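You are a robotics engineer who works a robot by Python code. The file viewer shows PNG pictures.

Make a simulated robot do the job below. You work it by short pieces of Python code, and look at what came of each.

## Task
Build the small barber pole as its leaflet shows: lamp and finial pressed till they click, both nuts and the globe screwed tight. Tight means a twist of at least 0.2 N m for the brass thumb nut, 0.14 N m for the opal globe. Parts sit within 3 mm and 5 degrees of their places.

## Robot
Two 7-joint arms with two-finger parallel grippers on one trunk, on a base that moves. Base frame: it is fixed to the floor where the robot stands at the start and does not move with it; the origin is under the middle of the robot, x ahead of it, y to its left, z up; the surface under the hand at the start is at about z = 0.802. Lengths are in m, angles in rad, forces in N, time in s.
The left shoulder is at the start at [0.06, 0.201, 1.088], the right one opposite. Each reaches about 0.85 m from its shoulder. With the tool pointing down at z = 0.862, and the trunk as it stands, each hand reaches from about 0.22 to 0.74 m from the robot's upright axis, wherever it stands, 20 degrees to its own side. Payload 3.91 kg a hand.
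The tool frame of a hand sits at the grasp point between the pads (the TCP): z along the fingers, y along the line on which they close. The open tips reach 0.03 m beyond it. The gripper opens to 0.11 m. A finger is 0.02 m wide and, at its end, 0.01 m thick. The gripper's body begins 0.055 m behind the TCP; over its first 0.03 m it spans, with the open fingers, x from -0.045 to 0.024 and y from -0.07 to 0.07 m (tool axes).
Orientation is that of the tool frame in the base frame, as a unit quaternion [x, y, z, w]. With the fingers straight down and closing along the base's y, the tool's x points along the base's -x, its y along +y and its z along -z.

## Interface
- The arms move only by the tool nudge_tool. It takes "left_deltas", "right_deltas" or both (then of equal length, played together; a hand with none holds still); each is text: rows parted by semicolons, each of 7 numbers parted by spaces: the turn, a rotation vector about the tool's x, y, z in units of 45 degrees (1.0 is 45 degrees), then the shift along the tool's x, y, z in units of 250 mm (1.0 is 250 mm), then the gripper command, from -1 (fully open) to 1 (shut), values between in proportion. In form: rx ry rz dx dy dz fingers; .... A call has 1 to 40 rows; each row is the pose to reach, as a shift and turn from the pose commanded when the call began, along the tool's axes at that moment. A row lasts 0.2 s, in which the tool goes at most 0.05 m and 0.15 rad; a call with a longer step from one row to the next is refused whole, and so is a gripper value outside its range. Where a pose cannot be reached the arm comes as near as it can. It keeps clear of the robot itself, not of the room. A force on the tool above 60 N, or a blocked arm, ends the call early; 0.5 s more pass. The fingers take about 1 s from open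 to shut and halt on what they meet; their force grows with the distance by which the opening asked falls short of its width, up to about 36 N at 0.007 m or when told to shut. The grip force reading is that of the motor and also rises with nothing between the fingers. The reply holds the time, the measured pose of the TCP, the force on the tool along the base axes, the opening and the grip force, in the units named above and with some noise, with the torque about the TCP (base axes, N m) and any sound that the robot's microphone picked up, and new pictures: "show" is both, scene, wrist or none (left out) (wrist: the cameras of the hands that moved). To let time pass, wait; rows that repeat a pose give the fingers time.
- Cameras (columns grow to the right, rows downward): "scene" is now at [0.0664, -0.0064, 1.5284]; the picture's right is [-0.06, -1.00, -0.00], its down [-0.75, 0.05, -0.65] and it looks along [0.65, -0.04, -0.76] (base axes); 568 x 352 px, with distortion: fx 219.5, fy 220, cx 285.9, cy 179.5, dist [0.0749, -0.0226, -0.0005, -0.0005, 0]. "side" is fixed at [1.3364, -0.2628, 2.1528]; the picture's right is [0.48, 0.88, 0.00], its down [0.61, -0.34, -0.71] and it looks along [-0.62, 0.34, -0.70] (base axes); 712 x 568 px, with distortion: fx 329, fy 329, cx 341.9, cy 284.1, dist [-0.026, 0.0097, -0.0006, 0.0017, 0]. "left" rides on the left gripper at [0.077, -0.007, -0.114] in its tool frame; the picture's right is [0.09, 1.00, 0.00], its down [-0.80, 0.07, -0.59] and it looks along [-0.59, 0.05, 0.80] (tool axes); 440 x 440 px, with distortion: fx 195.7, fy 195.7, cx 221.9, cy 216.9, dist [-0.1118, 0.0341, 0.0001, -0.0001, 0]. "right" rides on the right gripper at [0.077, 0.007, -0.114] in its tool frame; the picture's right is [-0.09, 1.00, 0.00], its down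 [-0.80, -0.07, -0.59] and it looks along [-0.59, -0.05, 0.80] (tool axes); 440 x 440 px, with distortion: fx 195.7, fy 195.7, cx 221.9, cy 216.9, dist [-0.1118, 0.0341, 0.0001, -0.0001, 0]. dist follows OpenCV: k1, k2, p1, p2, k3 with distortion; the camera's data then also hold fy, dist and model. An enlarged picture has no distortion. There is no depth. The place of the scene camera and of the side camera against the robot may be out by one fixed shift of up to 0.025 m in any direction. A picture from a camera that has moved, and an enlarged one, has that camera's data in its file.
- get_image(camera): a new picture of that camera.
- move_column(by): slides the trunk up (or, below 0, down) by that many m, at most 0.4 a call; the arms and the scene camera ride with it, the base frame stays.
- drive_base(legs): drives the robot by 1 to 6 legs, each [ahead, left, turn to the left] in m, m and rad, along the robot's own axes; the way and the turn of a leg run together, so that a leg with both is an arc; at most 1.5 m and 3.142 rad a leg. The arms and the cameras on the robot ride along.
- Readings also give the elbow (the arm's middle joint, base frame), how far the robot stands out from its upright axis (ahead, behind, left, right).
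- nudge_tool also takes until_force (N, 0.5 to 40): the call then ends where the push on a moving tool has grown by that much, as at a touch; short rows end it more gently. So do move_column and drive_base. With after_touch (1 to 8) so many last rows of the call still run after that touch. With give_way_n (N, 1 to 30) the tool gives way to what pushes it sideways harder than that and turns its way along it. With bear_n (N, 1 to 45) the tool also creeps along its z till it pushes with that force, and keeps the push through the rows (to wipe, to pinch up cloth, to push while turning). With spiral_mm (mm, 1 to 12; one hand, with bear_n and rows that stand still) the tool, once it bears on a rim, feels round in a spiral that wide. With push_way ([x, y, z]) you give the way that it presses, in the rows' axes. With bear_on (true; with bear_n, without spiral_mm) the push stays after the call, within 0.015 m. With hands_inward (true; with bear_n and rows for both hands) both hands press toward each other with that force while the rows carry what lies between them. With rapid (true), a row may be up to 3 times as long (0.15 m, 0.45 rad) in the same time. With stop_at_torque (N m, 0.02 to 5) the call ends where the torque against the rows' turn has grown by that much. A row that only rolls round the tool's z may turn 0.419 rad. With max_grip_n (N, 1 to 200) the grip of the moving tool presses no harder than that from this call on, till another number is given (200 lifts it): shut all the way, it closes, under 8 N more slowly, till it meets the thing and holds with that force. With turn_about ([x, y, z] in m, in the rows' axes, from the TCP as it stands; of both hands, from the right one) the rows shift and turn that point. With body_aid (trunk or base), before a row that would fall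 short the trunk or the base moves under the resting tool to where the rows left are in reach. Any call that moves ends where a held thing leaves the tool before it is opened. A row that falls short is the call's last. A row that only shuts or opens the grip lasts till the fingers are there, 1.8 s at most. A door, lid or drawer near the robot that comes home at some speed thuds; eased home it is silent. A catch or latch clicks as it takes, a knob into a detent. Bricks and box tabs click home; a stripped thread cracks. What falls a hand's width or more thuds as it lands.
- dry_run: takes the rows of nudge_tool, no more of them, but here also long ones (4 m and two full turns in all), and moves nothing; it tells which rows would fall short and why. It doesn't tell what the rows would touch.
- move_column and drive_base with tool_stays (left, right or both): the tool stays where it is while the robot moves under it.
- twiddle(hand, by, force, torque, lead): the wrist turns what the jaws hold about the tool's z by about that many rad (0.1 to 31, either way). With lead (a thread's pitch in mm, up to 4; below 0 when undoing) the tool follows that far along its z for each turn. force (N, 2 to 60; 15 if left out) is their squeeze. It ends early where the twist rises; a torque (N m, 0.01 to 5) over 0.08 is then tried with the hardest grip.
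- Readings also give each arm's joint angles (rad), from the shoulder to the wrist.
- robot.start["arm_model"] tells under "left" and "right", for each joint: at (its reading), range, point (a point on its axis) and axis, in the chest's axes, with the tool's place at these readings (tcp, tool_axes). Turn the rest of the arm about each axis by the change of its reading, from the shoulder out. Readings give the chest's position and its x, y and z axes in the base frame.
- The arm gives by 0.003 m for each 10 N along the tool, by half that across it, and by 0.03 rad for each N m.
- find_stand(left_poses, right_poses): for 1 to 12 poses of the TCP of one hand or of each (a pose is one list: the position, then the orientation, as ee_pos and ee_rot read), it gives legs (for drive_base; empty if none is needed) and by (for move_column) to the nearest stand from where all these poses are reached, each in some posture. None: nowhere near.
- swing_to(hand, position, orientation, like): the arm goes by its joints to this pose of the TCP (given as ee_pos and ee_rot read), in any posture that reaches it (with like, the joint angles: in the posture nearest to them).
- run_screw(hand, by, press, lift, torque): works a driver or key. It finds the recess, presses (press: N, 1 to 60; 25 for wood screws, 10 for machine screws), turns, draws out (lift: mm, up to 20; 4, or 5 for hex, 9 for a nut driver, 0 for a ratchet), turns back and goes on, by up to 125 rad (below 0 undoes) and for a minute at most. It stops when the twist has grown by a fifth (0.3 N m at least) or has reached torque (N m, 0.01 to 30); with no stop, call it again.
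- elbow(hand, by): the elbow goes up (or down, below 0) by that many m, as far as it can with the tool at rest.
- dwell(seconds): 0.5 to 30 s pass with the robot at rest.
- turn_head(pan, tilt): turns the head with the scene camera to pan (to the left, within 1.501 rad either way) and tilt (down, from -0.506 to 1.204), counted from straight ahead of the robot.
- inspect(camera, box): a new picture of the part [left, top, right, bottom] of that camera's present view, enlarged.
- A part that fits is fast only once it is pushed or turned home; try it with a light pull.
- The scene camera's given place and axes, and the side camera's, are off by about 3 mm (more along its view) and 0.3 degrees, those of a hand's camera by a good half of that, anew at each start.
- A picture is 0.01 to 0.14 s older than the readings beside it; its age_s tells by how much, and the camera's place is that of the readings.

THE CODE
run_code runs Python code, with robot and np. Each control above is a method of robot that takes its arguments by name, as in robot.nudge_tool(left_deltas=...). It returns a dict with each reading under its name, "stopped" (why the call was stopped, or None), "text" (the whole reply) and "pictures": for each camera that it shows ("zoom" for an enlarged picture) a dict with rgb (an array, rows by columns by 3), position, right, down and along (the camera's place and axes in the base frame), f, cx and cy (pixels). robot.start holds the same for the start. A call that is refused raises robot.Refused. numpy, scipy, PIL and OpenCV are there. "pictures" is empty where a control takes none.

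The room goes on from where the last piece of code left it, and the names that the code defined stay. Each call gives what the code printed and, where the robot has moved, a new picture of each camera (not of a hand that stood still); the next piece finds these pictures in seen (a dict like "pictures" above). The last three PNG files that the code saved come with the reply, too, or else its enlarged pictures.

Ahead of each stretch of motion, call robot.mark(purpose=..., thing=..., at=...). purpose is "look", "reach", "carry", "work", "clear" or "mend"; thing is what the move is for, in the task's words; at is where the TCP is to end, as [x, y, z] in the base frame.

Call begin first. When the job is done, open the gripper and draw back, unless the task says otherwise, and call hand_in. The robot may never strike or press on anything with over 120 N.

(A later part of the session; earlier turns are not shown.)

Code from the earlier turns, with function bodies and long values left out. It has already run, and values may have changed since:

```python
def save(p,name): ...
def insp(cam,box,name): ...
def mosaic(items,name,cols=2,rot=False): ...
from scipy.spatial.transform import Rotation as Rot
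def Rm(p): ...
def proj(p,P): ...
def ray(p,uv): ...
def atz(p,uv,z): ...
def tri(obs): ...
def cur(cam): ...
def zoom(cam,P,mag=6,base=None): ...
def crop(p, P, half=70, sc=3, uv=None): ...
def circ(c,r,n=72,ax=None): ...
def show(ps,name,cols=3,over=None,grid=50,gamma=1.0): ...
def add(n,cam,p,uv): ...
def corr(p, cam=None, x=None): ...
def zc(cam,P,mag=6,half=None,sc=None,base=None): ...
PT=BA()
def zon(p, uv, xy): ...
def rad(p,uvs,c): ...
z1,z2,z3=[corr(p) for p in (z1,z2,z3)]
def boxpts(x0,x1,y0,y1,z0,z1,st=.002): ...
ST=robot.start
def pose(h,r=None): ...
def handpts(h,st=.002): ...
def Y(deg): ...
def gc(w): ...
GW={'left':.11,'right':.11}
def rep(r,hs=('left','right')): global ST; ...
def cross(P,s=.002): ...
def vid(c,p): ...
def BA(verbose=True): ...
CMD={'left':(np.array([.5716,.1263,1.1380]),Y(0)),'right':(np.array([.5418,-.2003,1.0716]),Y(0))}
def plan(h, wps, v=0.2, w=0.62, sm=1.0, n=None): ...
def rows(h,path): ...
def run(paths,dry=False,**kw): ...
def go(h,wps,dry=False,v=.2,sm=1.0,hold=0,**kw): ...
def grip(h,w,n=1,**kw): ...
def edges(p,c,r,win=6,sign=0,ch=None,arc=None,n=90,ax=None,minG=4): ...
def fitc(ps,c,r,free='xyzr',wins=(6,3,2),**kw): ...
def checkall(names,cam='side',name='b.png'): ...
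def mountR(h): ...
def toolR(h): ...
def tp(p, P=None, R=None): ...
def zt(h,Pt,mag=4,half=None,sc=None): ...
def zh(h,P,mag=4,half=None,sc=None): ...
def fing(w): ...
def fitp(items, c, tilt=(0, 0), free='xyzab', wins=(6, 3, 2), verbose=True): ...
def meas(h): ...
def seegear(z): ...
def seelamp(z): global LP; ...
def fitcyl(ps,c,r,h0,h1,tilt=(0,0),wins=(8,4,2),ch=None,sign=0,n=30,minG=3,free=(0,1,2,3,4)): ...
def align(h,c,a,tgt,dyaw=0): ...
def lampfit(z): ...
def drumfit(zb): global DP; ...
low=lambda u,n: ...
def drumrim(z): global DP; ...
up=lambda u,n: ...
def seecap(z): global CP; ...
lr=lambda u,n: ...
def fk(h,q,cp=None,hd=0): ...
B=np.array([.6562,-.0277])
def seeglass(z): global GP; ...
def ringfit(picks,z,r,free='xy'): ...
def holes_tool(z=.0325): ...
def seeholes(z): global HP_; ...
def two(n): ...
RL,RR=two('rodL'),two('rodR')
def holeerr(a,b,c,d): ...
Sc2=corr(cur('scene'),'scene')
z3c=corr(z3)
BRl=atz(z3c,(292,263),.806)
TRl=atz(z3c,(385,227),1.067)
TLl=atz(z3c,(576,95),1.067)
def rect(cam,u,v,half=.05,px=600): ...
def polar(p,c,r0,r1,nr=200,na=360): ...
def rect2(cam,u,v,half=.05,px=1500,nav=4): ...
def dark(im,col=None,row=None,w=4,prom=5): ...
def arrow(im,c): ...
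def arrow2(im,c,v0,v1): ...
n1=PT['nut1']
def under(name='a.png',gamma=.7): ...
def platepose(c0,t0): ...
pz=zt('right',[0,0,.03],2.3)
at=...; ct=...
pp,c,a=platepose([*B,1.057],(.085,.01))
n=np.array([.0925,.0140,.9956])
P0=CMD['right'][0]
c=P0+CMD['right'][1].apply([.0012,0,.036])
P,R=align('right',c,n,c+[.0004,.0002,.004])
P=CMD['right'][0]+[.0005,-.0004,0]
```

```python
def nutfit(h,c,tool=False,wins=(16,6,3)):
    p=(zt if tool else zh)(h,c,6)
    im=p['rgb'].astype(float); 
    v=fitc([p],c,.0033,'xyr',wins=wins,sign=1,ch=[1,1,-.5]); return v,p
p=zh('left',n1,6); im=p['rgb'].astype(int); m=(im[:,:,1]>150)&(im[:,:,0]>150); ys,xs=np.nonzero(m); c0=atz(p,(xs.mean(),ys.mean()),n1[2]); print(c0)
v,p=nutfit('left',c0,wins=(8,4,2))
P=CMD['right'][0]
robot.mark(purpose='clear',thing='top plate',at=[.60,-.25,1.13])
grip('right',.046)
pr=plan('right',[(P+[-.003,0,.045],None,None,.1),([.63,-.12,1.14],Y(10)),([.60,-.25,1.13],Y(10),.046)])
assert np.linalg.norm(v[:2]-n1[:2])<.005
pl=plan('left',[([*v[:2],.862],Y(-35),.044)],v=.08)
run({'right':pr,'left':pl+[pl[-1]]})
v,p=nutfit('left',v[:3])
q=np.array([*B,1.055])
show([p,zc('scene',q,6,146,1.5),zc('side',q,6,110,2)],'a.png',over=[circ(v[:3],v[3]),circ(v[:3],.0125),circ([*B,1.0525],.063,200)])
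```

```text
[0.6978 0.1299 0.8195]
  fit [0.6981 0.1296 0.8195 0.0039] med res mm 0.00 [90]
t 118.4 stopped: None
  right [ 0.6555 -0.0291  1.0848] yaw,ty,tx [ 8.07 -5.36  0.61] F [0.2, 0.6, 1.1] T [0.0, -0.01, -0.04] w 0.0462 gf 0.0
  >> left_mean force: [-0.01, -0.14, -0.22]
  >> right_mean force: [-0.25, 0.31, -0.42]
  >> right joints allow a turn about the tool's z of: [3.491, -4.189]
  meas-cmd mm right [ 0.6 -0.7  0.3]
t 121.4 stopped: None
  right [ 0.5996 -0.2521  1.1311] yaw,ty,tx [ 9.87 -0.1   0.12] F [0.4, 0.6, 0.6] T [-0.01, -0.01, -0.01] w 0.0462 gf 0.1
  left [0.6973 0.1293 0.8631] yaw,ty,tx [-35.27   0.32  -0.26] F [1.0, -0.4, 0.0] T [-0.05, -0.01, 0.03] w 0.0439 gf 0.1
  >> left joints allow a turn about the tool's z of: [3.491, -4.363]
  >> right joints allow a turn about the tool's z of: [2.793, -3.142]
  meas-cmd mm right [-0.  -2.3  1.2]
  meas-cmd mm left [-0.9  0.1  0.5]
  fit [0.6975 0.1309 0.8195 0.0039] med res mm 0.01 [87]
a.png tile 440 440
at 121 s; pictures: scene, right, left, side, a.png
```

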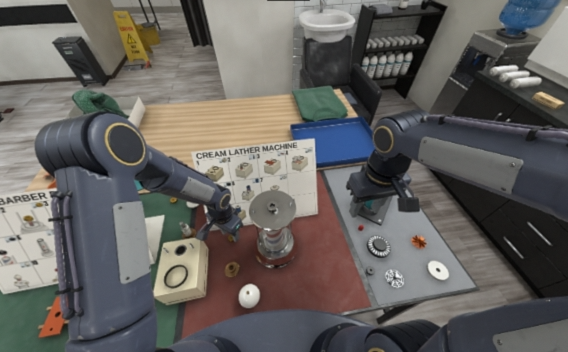

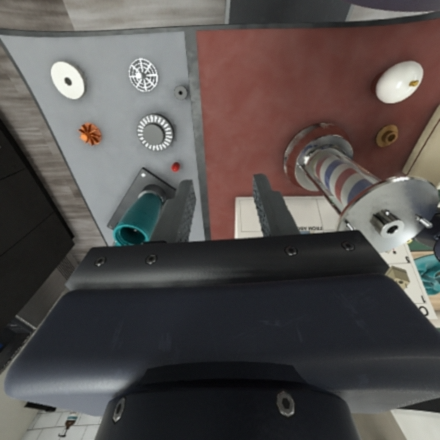

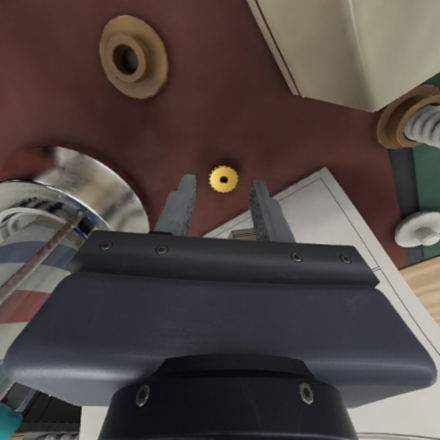

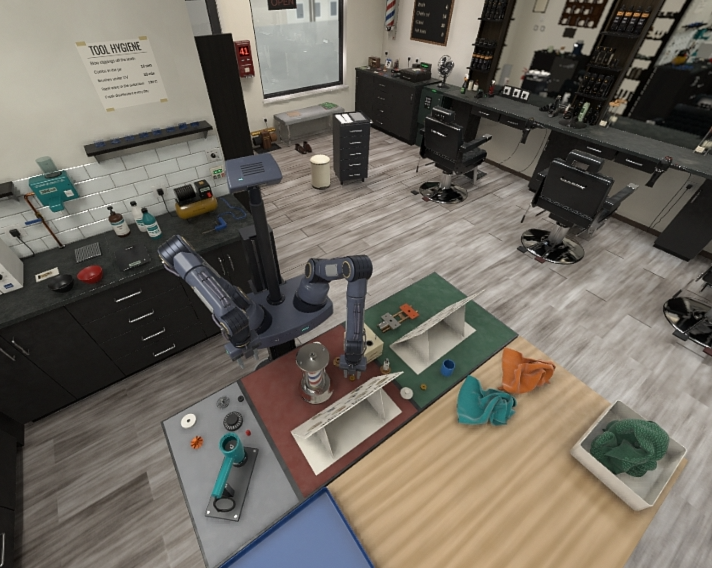

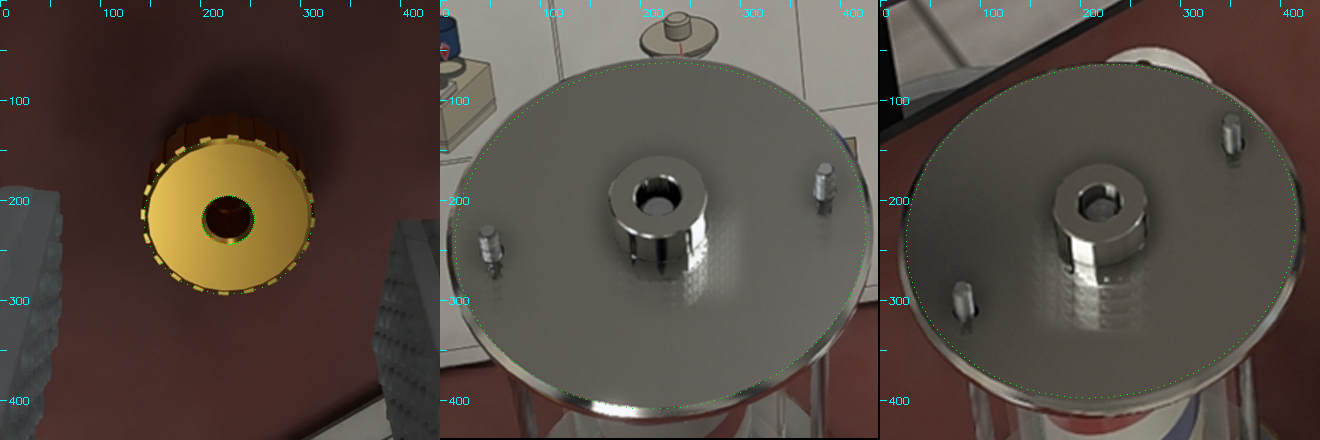

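```python
t=np.array([.6974,.1306])
robot.mark(purpose='reach',thing='brass thumb nut',at=[*t,.838])
go('left',[([*t,.838],None,.04)],v=.04)
grip('left',0,max_grip_n=30)
vn,p=nutfit('left',[0,0,.0187],True)
assert .02<ST['left_gripper_width']<.027
robot.mark(purpose='carry',thing='brass thumb nut',at=[*RL[:2],1.098])
go('left',[([*t,.89],None,None,.1),([.688,.135,1.06],),([.67,.085,1.13],Y(-25)),([*RL[:2],1.128],Y(-20),None,.12),([*RL[:2],1.105],None,None,.04)],v=.2,hold=1)
def seenut(rod,h='left'):
    global NP
    z=CMD[h][0][2]-.019; q=np.array([*rod[:2],z-.008]); NP=[zc('scene',q,6,55,4),zc('side',q,6,44,5),zh(h,q,5),zc('right' if h=='left' else 'left',q,6)]
    show(NP,'a.png',4,over=[circ([*rod[:2],z],.0039,36),circ([*rod[:2],z],.012)],gamma=.8)
seenut(RL)
```

```text
t 122.8 stopped: None
  left [0.6956 0.1292 0.8389] yaw,ty,tx [-35.28   0.18  -0.18] F [0.4, 0.8, 0.3] T [0.02, 0.04, 0.0] w 0.0398 gf 0.0
  >> left joints allow a turn about the tool's z of: [3.491, -4.363]
  meas-cmd mm left [-1.  -0.1  0.4]
t 124.0 stopped: None
  left [0.6956 0.1295 0.8392] yaw,ty,tx [-35.17   0.32  -0.26] F [-0.1, 1.1, 2.2] T [0.01, -0.07, 0.0] w 0.0239 gf 27.9
  >> left_mean force: [0.14, -0.13, 0.67]
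  >> right_mean force: [0.09, 0.07, -0.14]
  >> left joints allow a turn about the tool's z of: [3.491, -4.363]
  meas-cmd mm left [-1.1  0.1  0.7]
  fit [-0.0006  0.0002  0.0187  0.0039] med res mm 0.01 [86]
t 127.7 stopped: None
  left [0.6481 0.0249 1.105 ] yaw,ty,tx [-20.03   0.44  -0.5 ] F [0.6, 0.3, -0.7] T [-0.03, 0.0, -0.02] w 0.0239 gf 28.0
  >> left joints allow a turn about the tool's z of: [4.014, -3.84]
  meas-cmd mm left [-0.6  1.7  0.3]
a.png tile 440 440
at 128 s; pictures: scene, left, side, a.png
```

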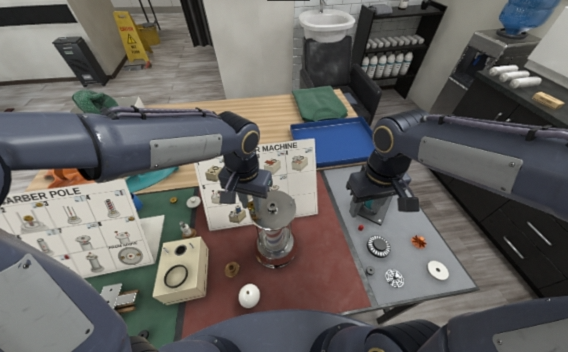

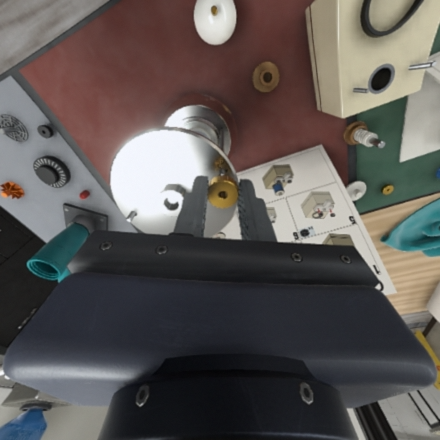

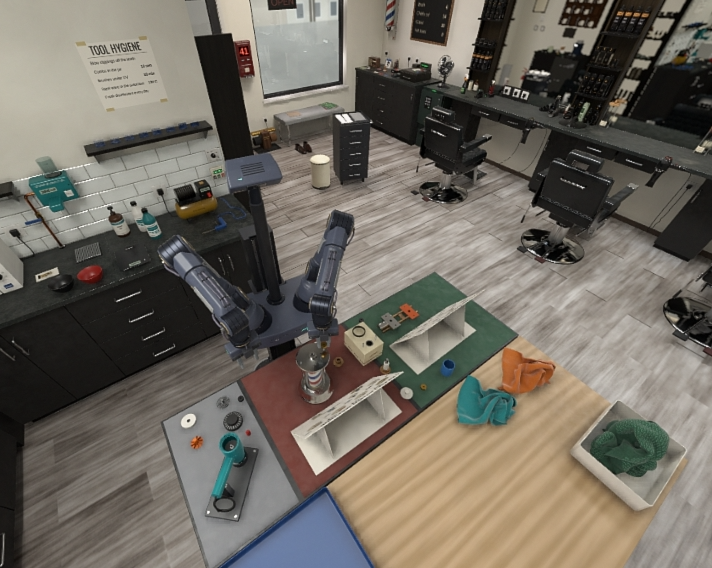

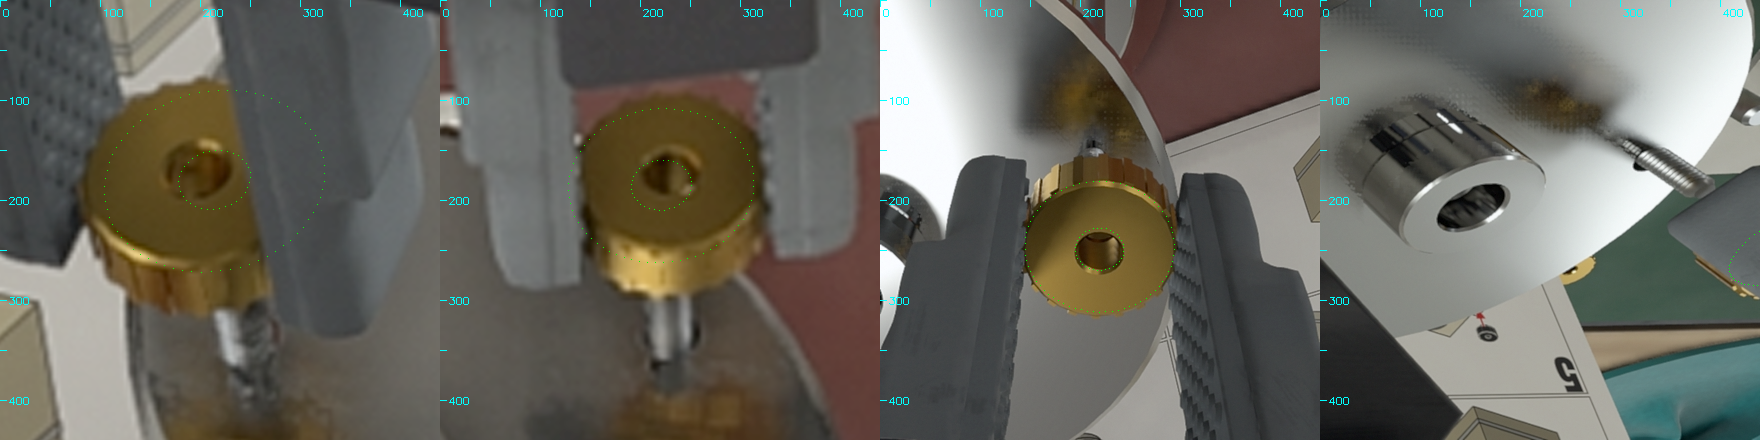

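```python
c,e=tri([(NP[0],(199,168)),(NP[1],(232,170))]); print(c,e,(c-RL)*1000)
CMD['left']=(CMD['left'][0],meas('left')[1])
P,R=align('left',c,CMD['left'][1].apply([0,0,1]),[*(c[:2]+.85*(RL[:2]-c[:2])),c[2]-.002])
go('left',[(P,R,None,.006),(P-[0,0,.016],)],v=.008,until_force=3)
seenut(RL)
```

```text
[0.6486 0.0252 1.0882] [0.1, 0.1] [ 0.1492  1.5442 22.3075]
t 130.9 stopped: stopped in row 14 (left hand): the force on the tool changed by as much as was asked; the commanded pose now lies on the row's line, as far along as the tool got
  left [0.6473 0.0228 1.0899] yaw,ty,tx [-20.15  -0.19   0.43] F [0.6, -0.7, -0.5] T [-0.08, 0.01, 0.01] w 0.0239 gf 27.8
  >> left joints allow a turn about the tool's z of: [4.014, -3.84]
  >> stopped in row 14 (left hand): the force on the tool changed by as much as was asked; the commanded pose now lies on the row's line, as far along as the tool got
  resync left [0.6478 0.0231 1.0902]
a.png tile 440 440
at 131 s; pictures: scene, left, side, a.png
```

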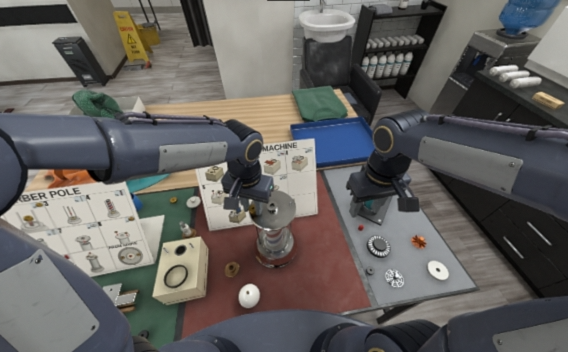

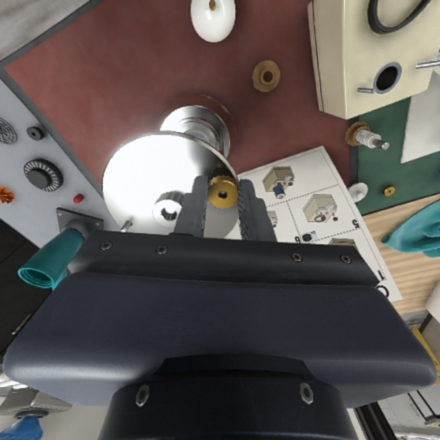

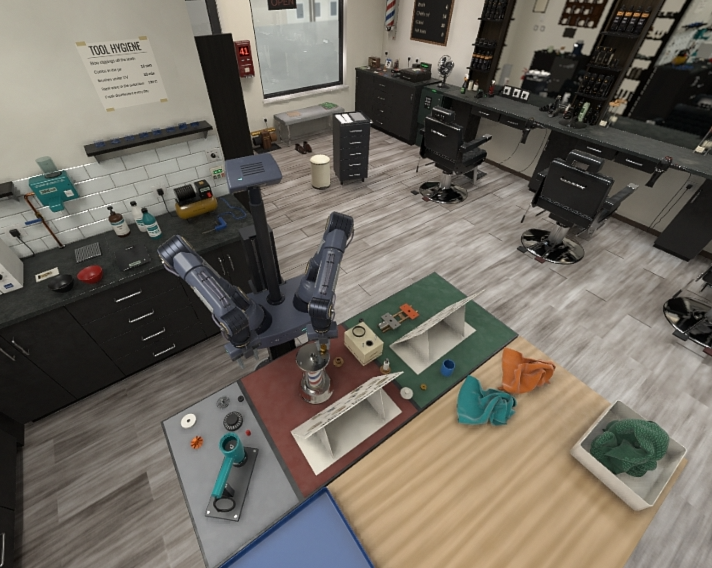

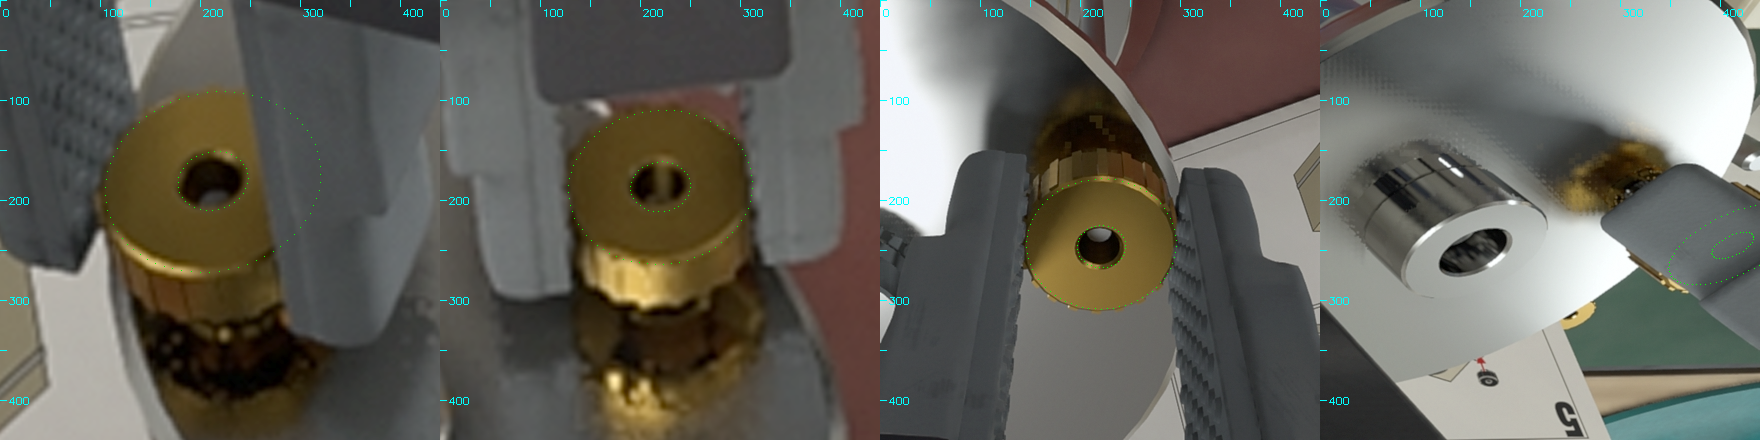

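```python
robot.mark(purpose='work',thing='brass thumb nut',at=[*RL[:2],1.087])
r=rep(robot.twiddle(hand='left',by=25,force=15,torque=.26,lead=1),['left'])
CMD['left']=meas('left'); GW['left']=r['left_gripper_width']
print({k:v for k,v in r.items() if k not in robot.start})
seenut(RL)
checkall(['rodR','nut2','globetop','fin'],'side','b.png')
```

```text
t 186.0 stopped: None
  left [0.649  0.022  1.0887] yaw,ty,tx [166.33  -0.15   0.33] F [0.4, -0.5, 0.0] T [-0.01, 0.01, 0.0] w 0.0378 gf 0.0
  >> left_mean force: [-0.33, 0.16, -0.92]
  >> right_mean force: [0.28, 0.11, 0.21]
  >> fingers rolled: 24.993
  >> strokes: 9
{'left_mean force': [-0.33, 0.16, -0.92], 'right_mean force': [0.28, 0.11, 0.21], 'fingers rolled': 24.993, 'strokes': 9}
a.png tile 440 440
b.png tile 240 240
at 186 s; pictures: scene, left, side, a.png, b.png
```

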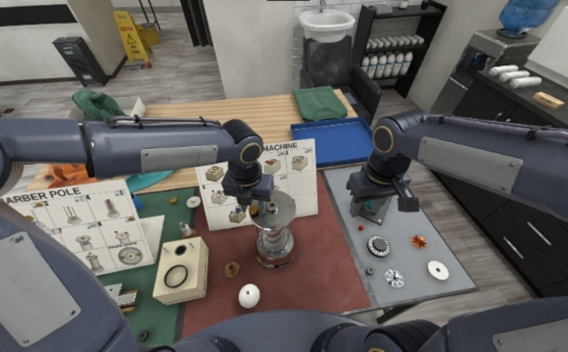

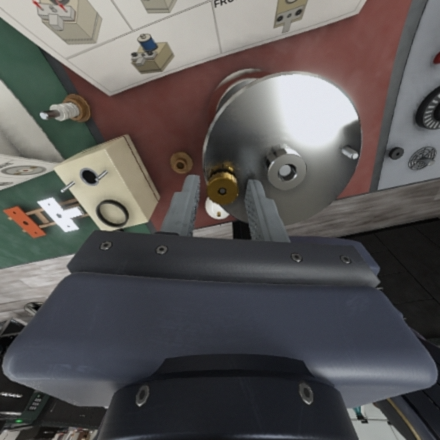

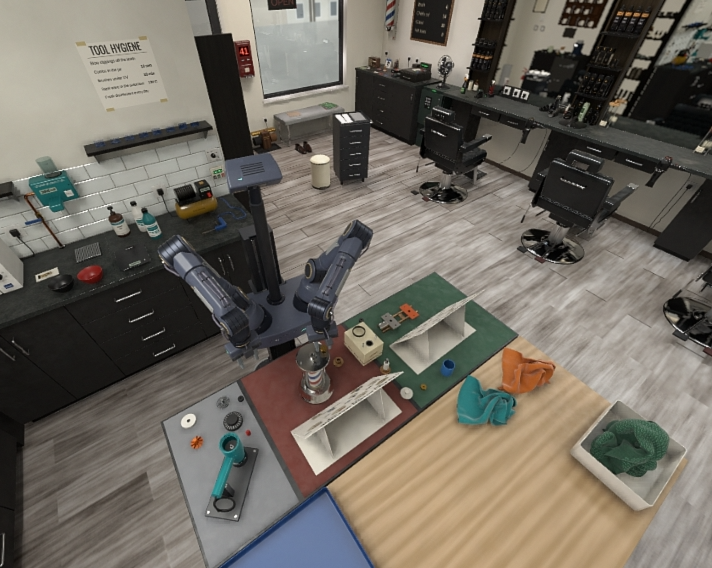

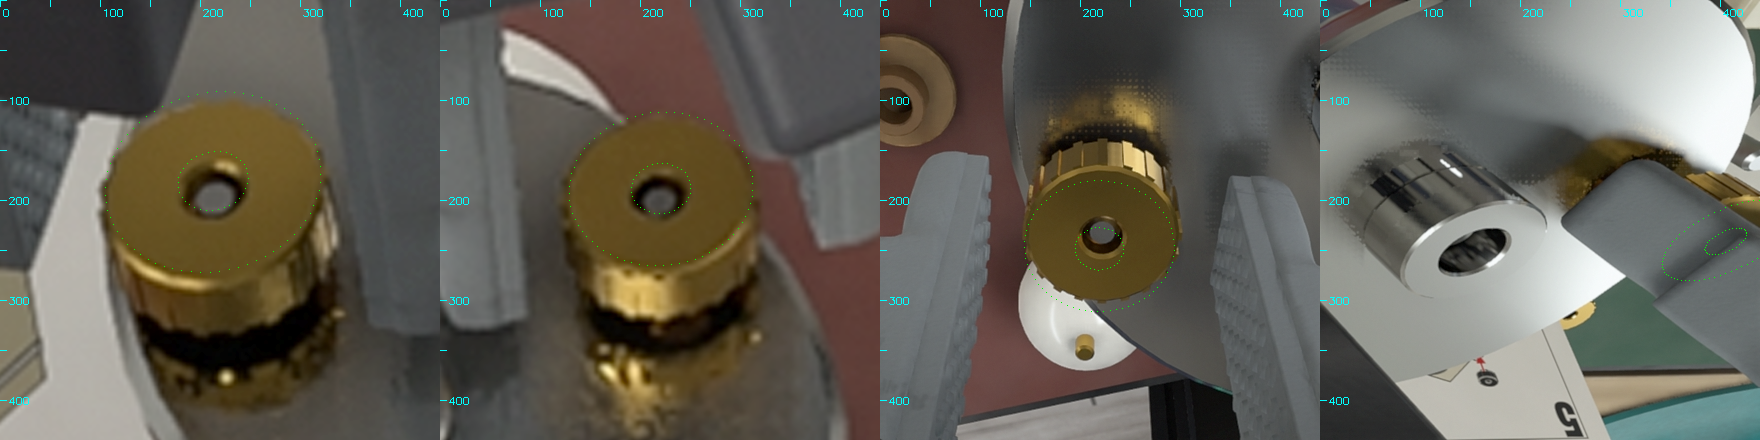

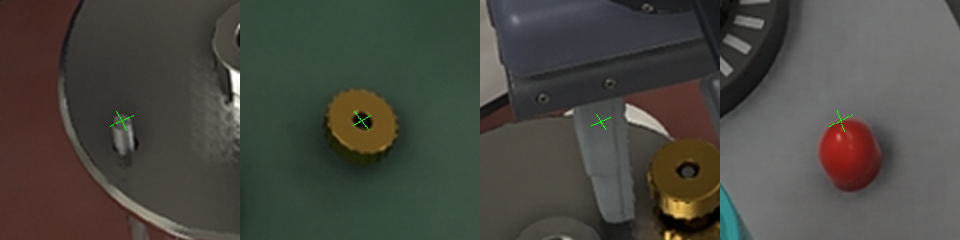

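```python
print(tri([(NP[0],(215,190)),(NP[1],(220,196))]))
r=rep(robot.twiddle(hand='left',by=10,force=15,torque=.26,lead=1),['left'])
CMD['left']=meas('left'); GW['left']=r['left_gripper_width']
print(r['left_joint angles'])
seenut(RL)
checkall(['rodR','nut2','globetop','fin'],'side','b.png')
```

```text
(array([0.6484, 0.0236, 1.0678]), [0.0, 0.0])
t 214.5 stopped: the twist at the wrist rose to the torque asked for
  left [0.6497 0.0215 1.0887] yaw,ty,tx [-52.46   0.21   0.61] F [0.5, -0.1, -0.6] T [0.02, 0.02, -0.01] w 0.0358 gf 0.0
  >> left_mean force: [-0.43, -0.14, -0.82]
  >> right_mean force: [-0.01, 0.1, -0.05]
  >> fingers rolled: 4.835
  >> strokes: 5
[-0.45, 0.483, 0.11, 1.81, -0.405, 1.087, -0.131]
a.png tile 440 440
b.png tile 240 240
at 215 s; pictures: scene, left, side, a.png, b.png
```

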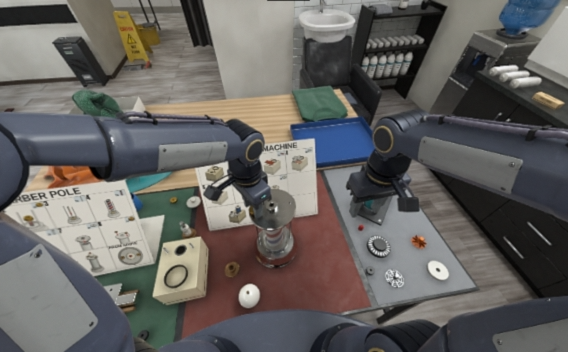

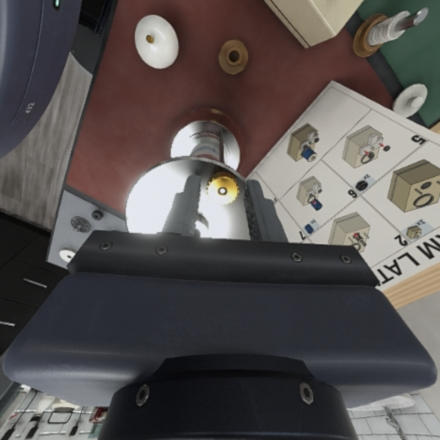

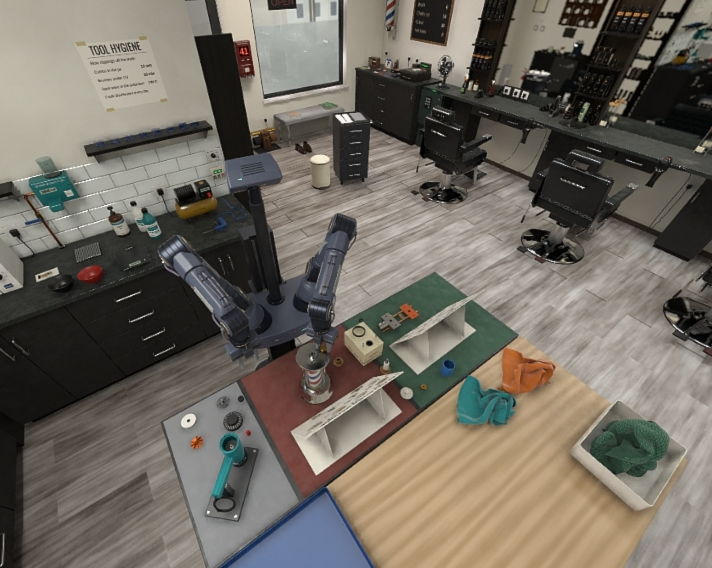

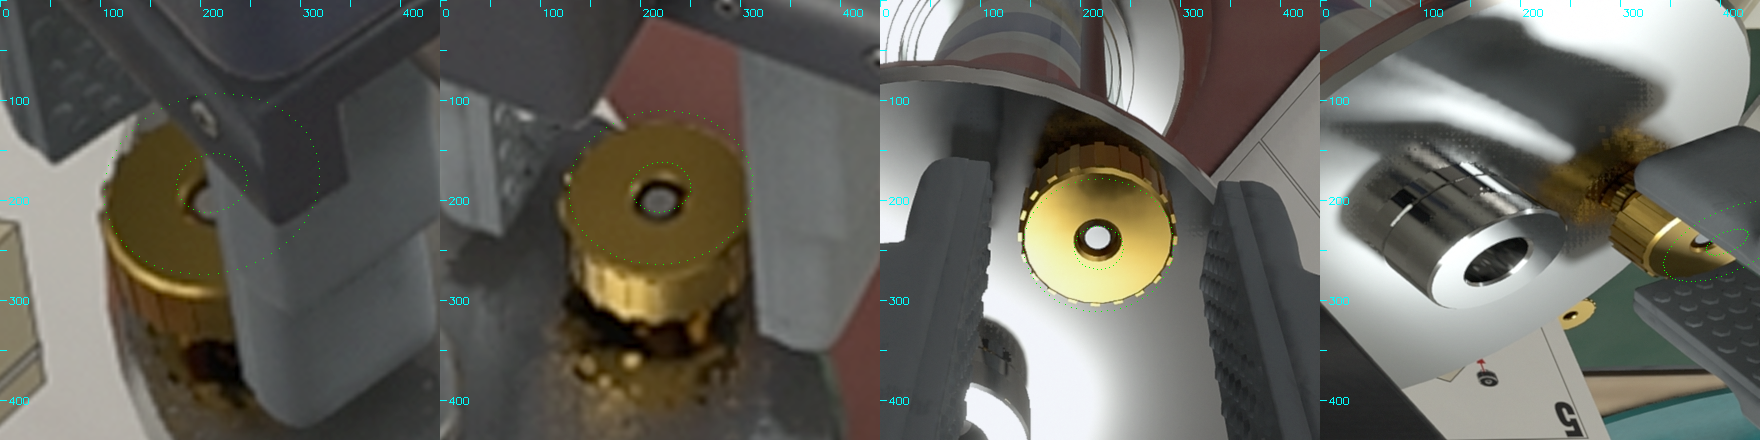

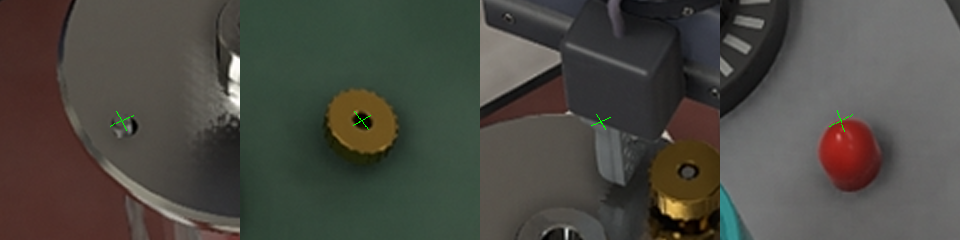

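```python
def seeplate(name='a.png'):
    global PP
    q=np.array([*B,1.055]); PP=[zc('scene',q,6,160,2),zc('side',q,6,107,3),zc('right',q,3,213,1.5)]
    show(PP,name,over=[circ([*B,1.053],.063,200),cross(RL),cross(RR)],gamma=.8)
seeplate()
show([zc('right',[*B,.95],2.2),zc('side',[*B,.9],6,110,2),zc('scene',[*B,.9],6,110,2)],'b.png',gamma=.8)
```

```text
a.png tile 642 642
b.png tile 440 440
at 215 s; pictures: a.png, b.png
```

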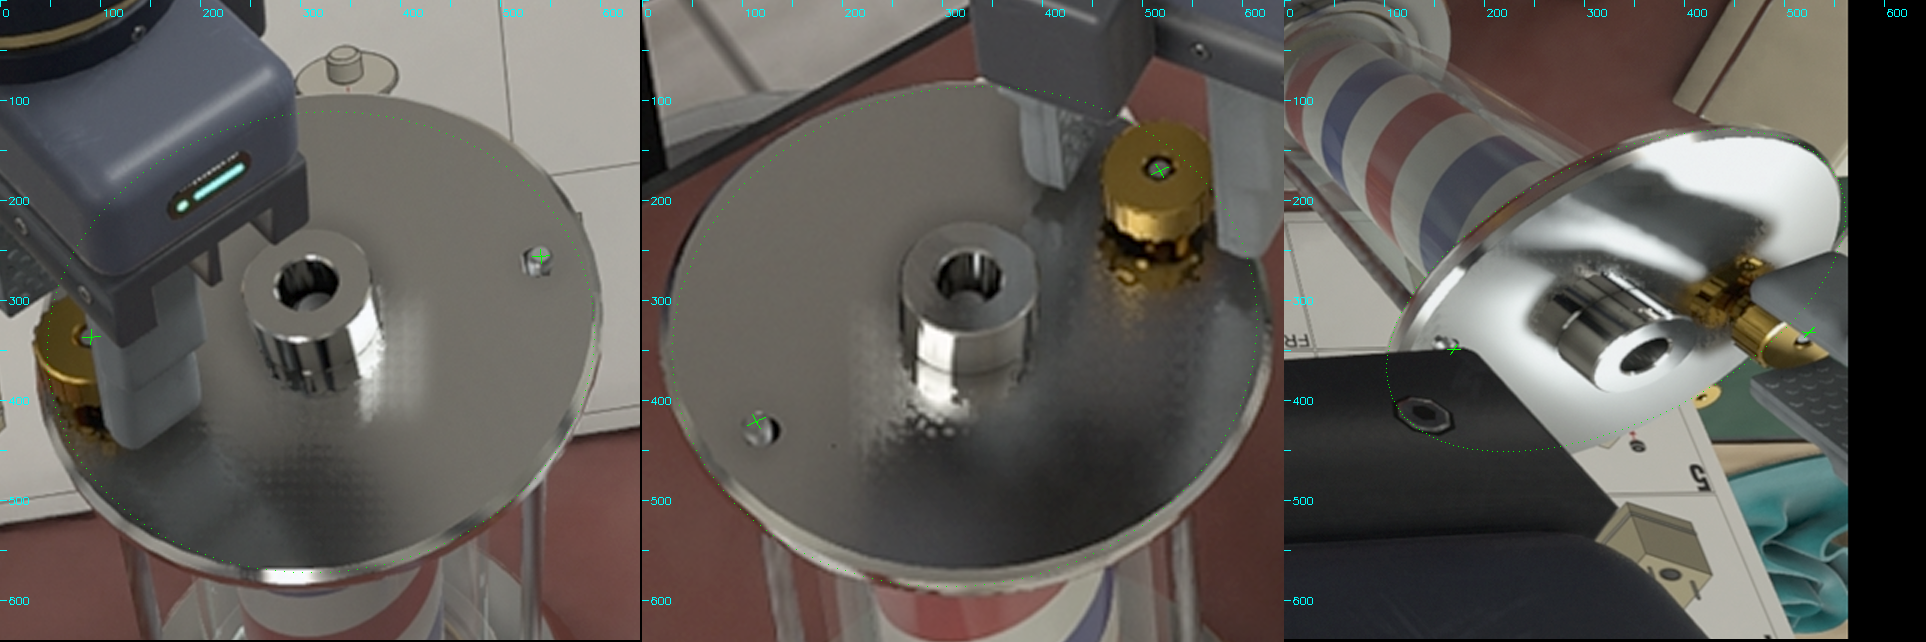

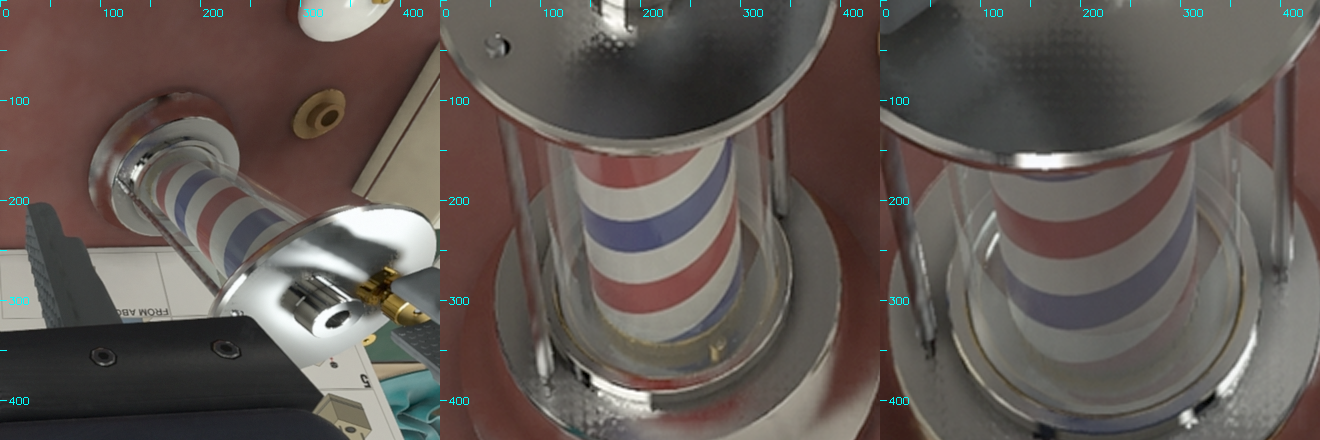

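```python
robot.mark(purpose='mend',thing='brass thumb nut',at=[*RL[:2],1.088])
r=rep(robot.twiddle(hand='left',by=-4.8,force=36,torque=.45,lead=-1),['left'])
CMD['left']=meas('left'); GW['left']=r['left_gripper_width']
print(r['left_joint angles'])
seeplate()
```

```text
t 227.7 stopped: None
  left [0.6485 0.0222 1.091 ] yaw,ty,tx [41.58  0.39  0.71] F [-0.3, -0.5, 0.2] T [0.05, 0.02, 0.0] w 0.0373 gf 0.1
  >> left_mean force: [-0.61, -0.79, -2.71]
  >> right_mean force: [-0.02, -0.04, -0.08]
  >> fingers rolled: -4.8
  >> strokes: 3
[-1.038, 0.564, -0.67, 1.805, 0.014, 1.035, 1.141]
a.png tile 642 642
at 228 s; pictures: scene, left, side, a.png
```

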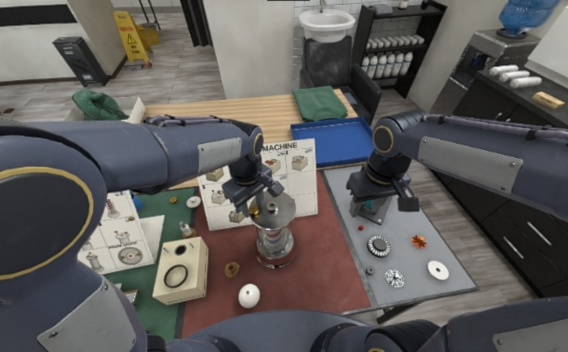

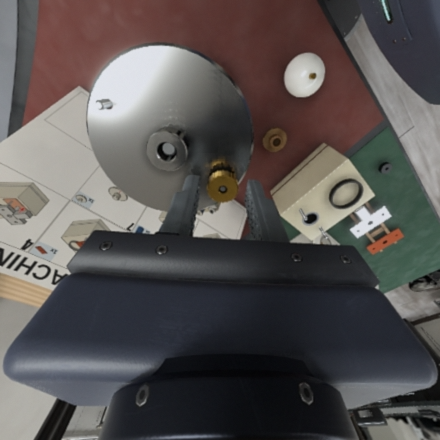

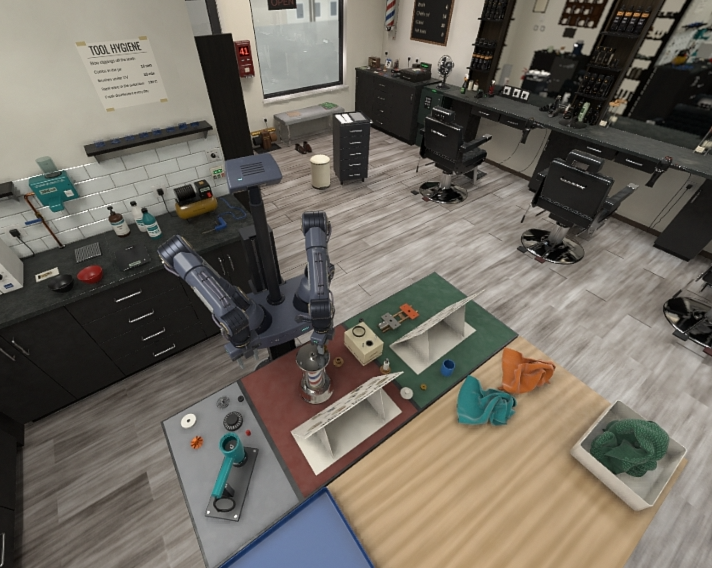

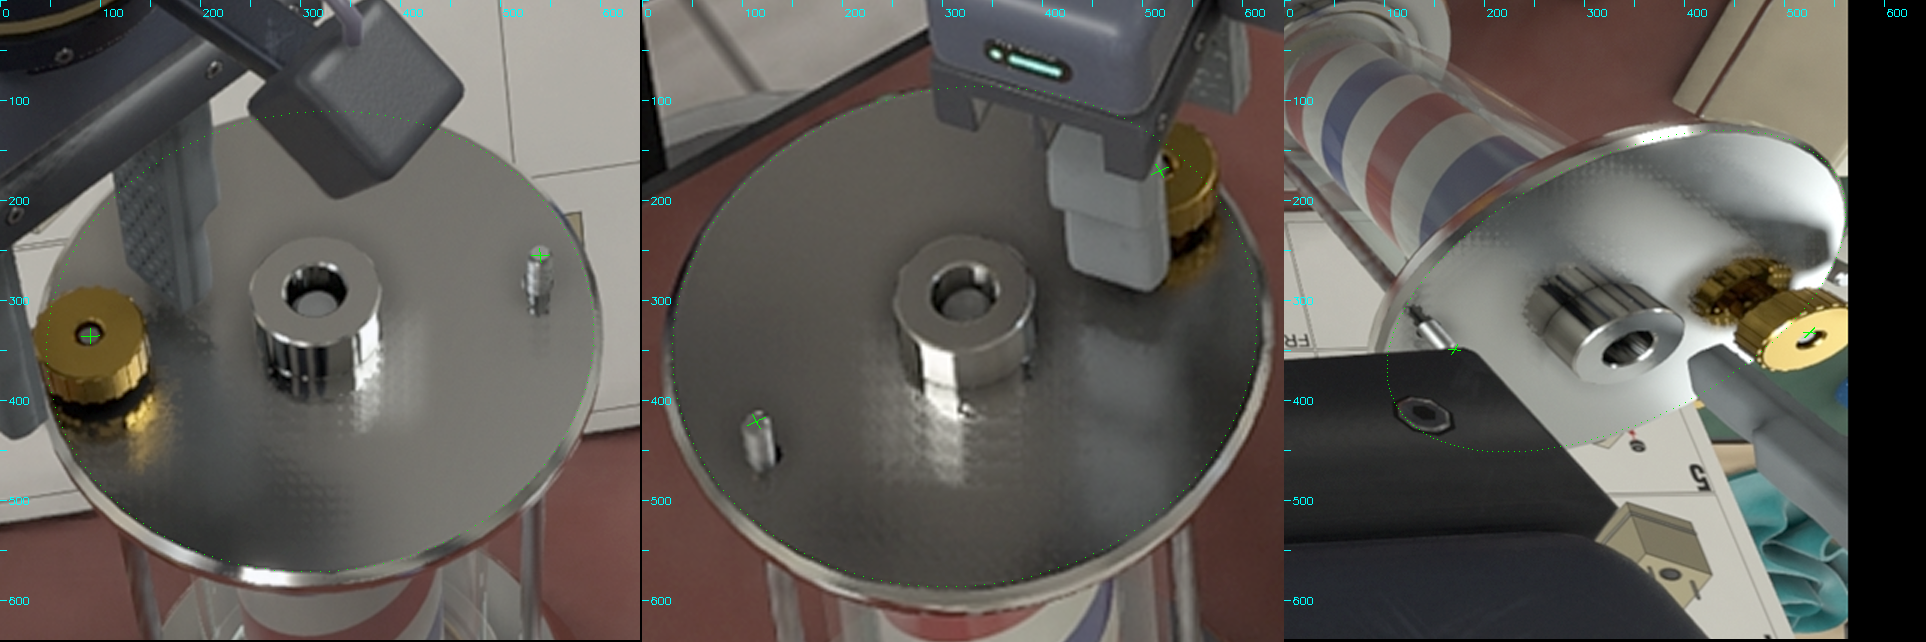

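```python
z1c=corr(z1)
L2TR,e=tri([(Sc2,(123.5,179)),(z3c,(385,227))]); print(L2TR,e,TRl,BRl)
L1TL=atz(z1c,(490,223),1.067); L1BL=atz(corr(z2),(229,227),.805); L1TR=atz(z1c,(196,426),1.067); print(L1TL,L1BL,L1TR)
EDG=np.concatenate([np.linspace(a,b,60) for a,b in[(TRl,BRl),(TRl,TLl),(L1TL,L1BL),(L1TL,L1TR)]])
def segd(P,a,b):
    t=np.clip((P-a)@(b-a)/((b-a)@(b-a)),0,1); return np.linalg.norm(P-a-np.outer(t,b-a),axis=1).min()
def elb(sh,wr,phi):
    d=wr-sh; D=np.linalg.norm(d); u=d/D; a=(.3375**2-.3125**2+D*D)/(2*D); hgt=np.sqrt(max(.3375**2-a*a,0))
    l=np.cross([0,0,1],u); l/=np.linalg.norm(l); up=np.cross(u,l); return sh+u*a+hgt*(np.cos(phi)*up+np.sin(phi)*l),D
n2=PT['nut2']; wr=np.array([*n2[:2],.838+.205])
for bx,by,hd in[(.254,-.027,0),(.254,-.027,-.3),(.245,-.027,-.5),(.24,-.027,-.7),(.24,-.06,-.7)]:
    H=Rot.from_euler('z',hd); cp_=np.array([bx,by,1.138]); sh=H.apply([.0583,.2016,0])+cp_
    outl=H.apply(np.array([[.123,-.228,0],[.165,-.115,0],[.175,0,0],[.172,.06,0],[.165,.115,0],[.148,.17,0],[.123,.228,0]]))+cp_
    print((bx,by,hd),'reach %.3f'%elb(sh,wr,0)[1],[round(segd(EDG,elb(sh,wr,np.radians(f))[0],wr),3) for f in(-30,0,15,30)],'globe gap %.3f'%(min(segd(np.array([[.496,.054,1.138]]),a,b) for a,b in zip(outl[:-1],outl[1:]))-.03),'max x %.3f'%outl[:,0].max(),outl[-1])
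pts,_=fk('left',ST['left_joint angles']); print(pts[3],ST['left_elbow'],ST['trunk travel left (down, up)'])
for q in([-0.278,0.335,0.026,1.63,-0.351,1.299,0.072],[-0.45,0.483,0.11,1.81,-0.405,1.087,-0.131],ST['left_joint angles']):
    pts,_=fk('left',q); print([ (f,round(float(np.linalg.norm(elb(pts[1],pts[5],np.radians(f))[0]-pts[3])),3)) for f in(-20,-10,0,10,20,30)])
```

```text
[0.779  0.3984 1.0691] [0.8, 0.8] [0.7783 0.3988 1.067 ] [0.6284 0.3825 0.806 ]
[0.8844 0.2335 1.067 ] [0.7424 0.2186 0.805 ] [ 0.93   -0.1839  1.067 ]
(0.254, -0.027, 0) reach 0.616 [np.float64(0.069), np.float64(0.056), np.float64(0.048), np.float64(0.04)] globe gap 0.042 max x 0.429 [0.377 0.201 1.138]
(0.254, -0.027, -0.3) reach 0.574 [np.float64(0.084), np.float64(0.069), np.float64(0.059), np.float64(0.048)] globe gap 0.020 max x 0.446 [0.4389 0.1545 1.138 ]
(0.245, -0.027, -0.5) reach 0.564 [np.float64(0.089), np.float64(0.074), np.float64(0.064), np.float64(0.052)] globe gap 0.009 max x 0.462 [0.4623 0.1141 1.138 ]
(0.24, -0.027, -0.7) reach 0.562 [np.float64(0.093), np.float64(0.078), np.float64(0.068), np.float64(0.056)] globe gap -0.012 max x 0.481 [0.481  0.0681 1.138 ]
(0.24, -0.06, -0.7) reach 0.580 [np.float64(0.093), np.float64(0.079), np.float64(0.069), np.float64(0.058)] globe gap -0.006 max x 0.481 [0.481  0.0351 1.138 ]
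[0.4041 0.1261 1.4602] [0.4041, 0.1257, 1.4597] [-0.582, 0.008]
[(-20, 0.173), (-10, 0.134), (0, 0.094), (10, 0.053), (20, 0.012), (30, 0.029)]
[(-20, 0.181), (-10, 0.139), (0, 0.096), (10, 0.052), (20, 0.007), (30, 0.037)]
[(-20, 0.083), (-10, 0.039), (0, 0.006), (10, 0.05), (20, 0.094), (30, 0.137)]
at 228 s; pictures: none, as the robot has not moved
```

```python
P=CMD['left'][0]
robot.mark(purpose='reach',thing='brass thumb nut',at=[*n2[:2],.838])
go('left',[(P+[0,0,.045],None,None,.1),([.69,.10,1.145],Y(36)),([.78,.245,1.14],Y(28),.044)])
r=rep(robot.drive_base(legs=[[0,0,-.36]],tool_stays='left')); print(r['robot x, y, heading'],r['chest position'],r['left_elbow'])
for h in CMD: CMD[h]=meas(h)
def elbinfo():
    hd=np.arctan2(ST['chest axes'][0][1],ST['chest axes'][0][0]); pts,_=fk('left',ST['left_joint angles'],hd=hd)
    f=min(np.arange(-40,60),key=lambda f:np.linalg.norm(elb(pts[1],pts[5],np.radians(f))[0]-pts[3]))
    print('elbow',pts[3],'swivel',f,'clear now %.3f'%segd(EDG,pts[3],pts[5]),'at nut %.3f'%segd(EDG,elb(pts[1],wr,np.radians(f))[0],wr),ST['trunk travel left (down, up)'])
elbinfo()
wp=[([*n2[:2],1.11],Y(28)),([*n2[:2],.94],None,None,.14)]
go('left',wp+[([*n2[:2],.838],)],dry=True)
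if not r['stopped']:
    go('left',wp,v=.17); elbinfo()
    show([zc('side',[.82,.37,1.05],5),zc('scene',[.82,.37,1.0],3)],'a.png',over=[EDG])
```

```text
t 230.9 stopped: None
  left [0.7782 0.2458 1.1392] yaw,ty,tx [28.35  0.05 -0.25] F [0.6, -0.2, 0.1] T [0.01, 0.0, 0.03] w 0.0422 gf 0.2
  >> left joints allow a turn about the tool's z of: [3.665, -3.316]
  meas-cmd mm left [-1.8  1.3 -1.4]
t 234.5 stopped: None
  left [0.7767 0.2495 1.1392] yaw,ty,tx [28.49  0.19 -0.17] F [0.3, 0.2, 0.3] T [-0.02, 0.0, 0.02] w 0.0422 gf 0.0
  right [ 0.5012 -0.3567  1.1292] yaw,ty,tx [-10.33  -0.24   0.09] F [-0.3, 0.9, 0.7] T [0.0, 0.01, 0.0] w 0.0462 gf 0.2
[0.2546, -0.0261, -0.353] [0.2545, -0.0269, 1.1385] [0.4857, 0.1973, 1.4535]
elbow [0.4872 0.1981 1.454 ] swivel 6 clear now 0.300 at nut 0.067 [-0.582, 0.008]
15 rows: every row is in reach
t 237.8 stopped: None
  left [0.8855 0.3822 0.9407] yaw,ty,tx [28.02  0.11 -0.03] F [0.1, -0.2, 0.9] T [0.03, 0.0, 0.01] w 0.0422 gf 0.0
  >> left joints allow a turn about the tool's z of: [3.316, -3.491]
  meas-cmd mm left [ 1.  -0.6  1. ]
elbow [0.6623 0.2269 1.303 ] swivel -16 clear now 0.131 at nut 0.080 [-0.582, 0.008]
a.png tile 712 571
at 238 s; pictures: scene, right, left, side, a.png
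```

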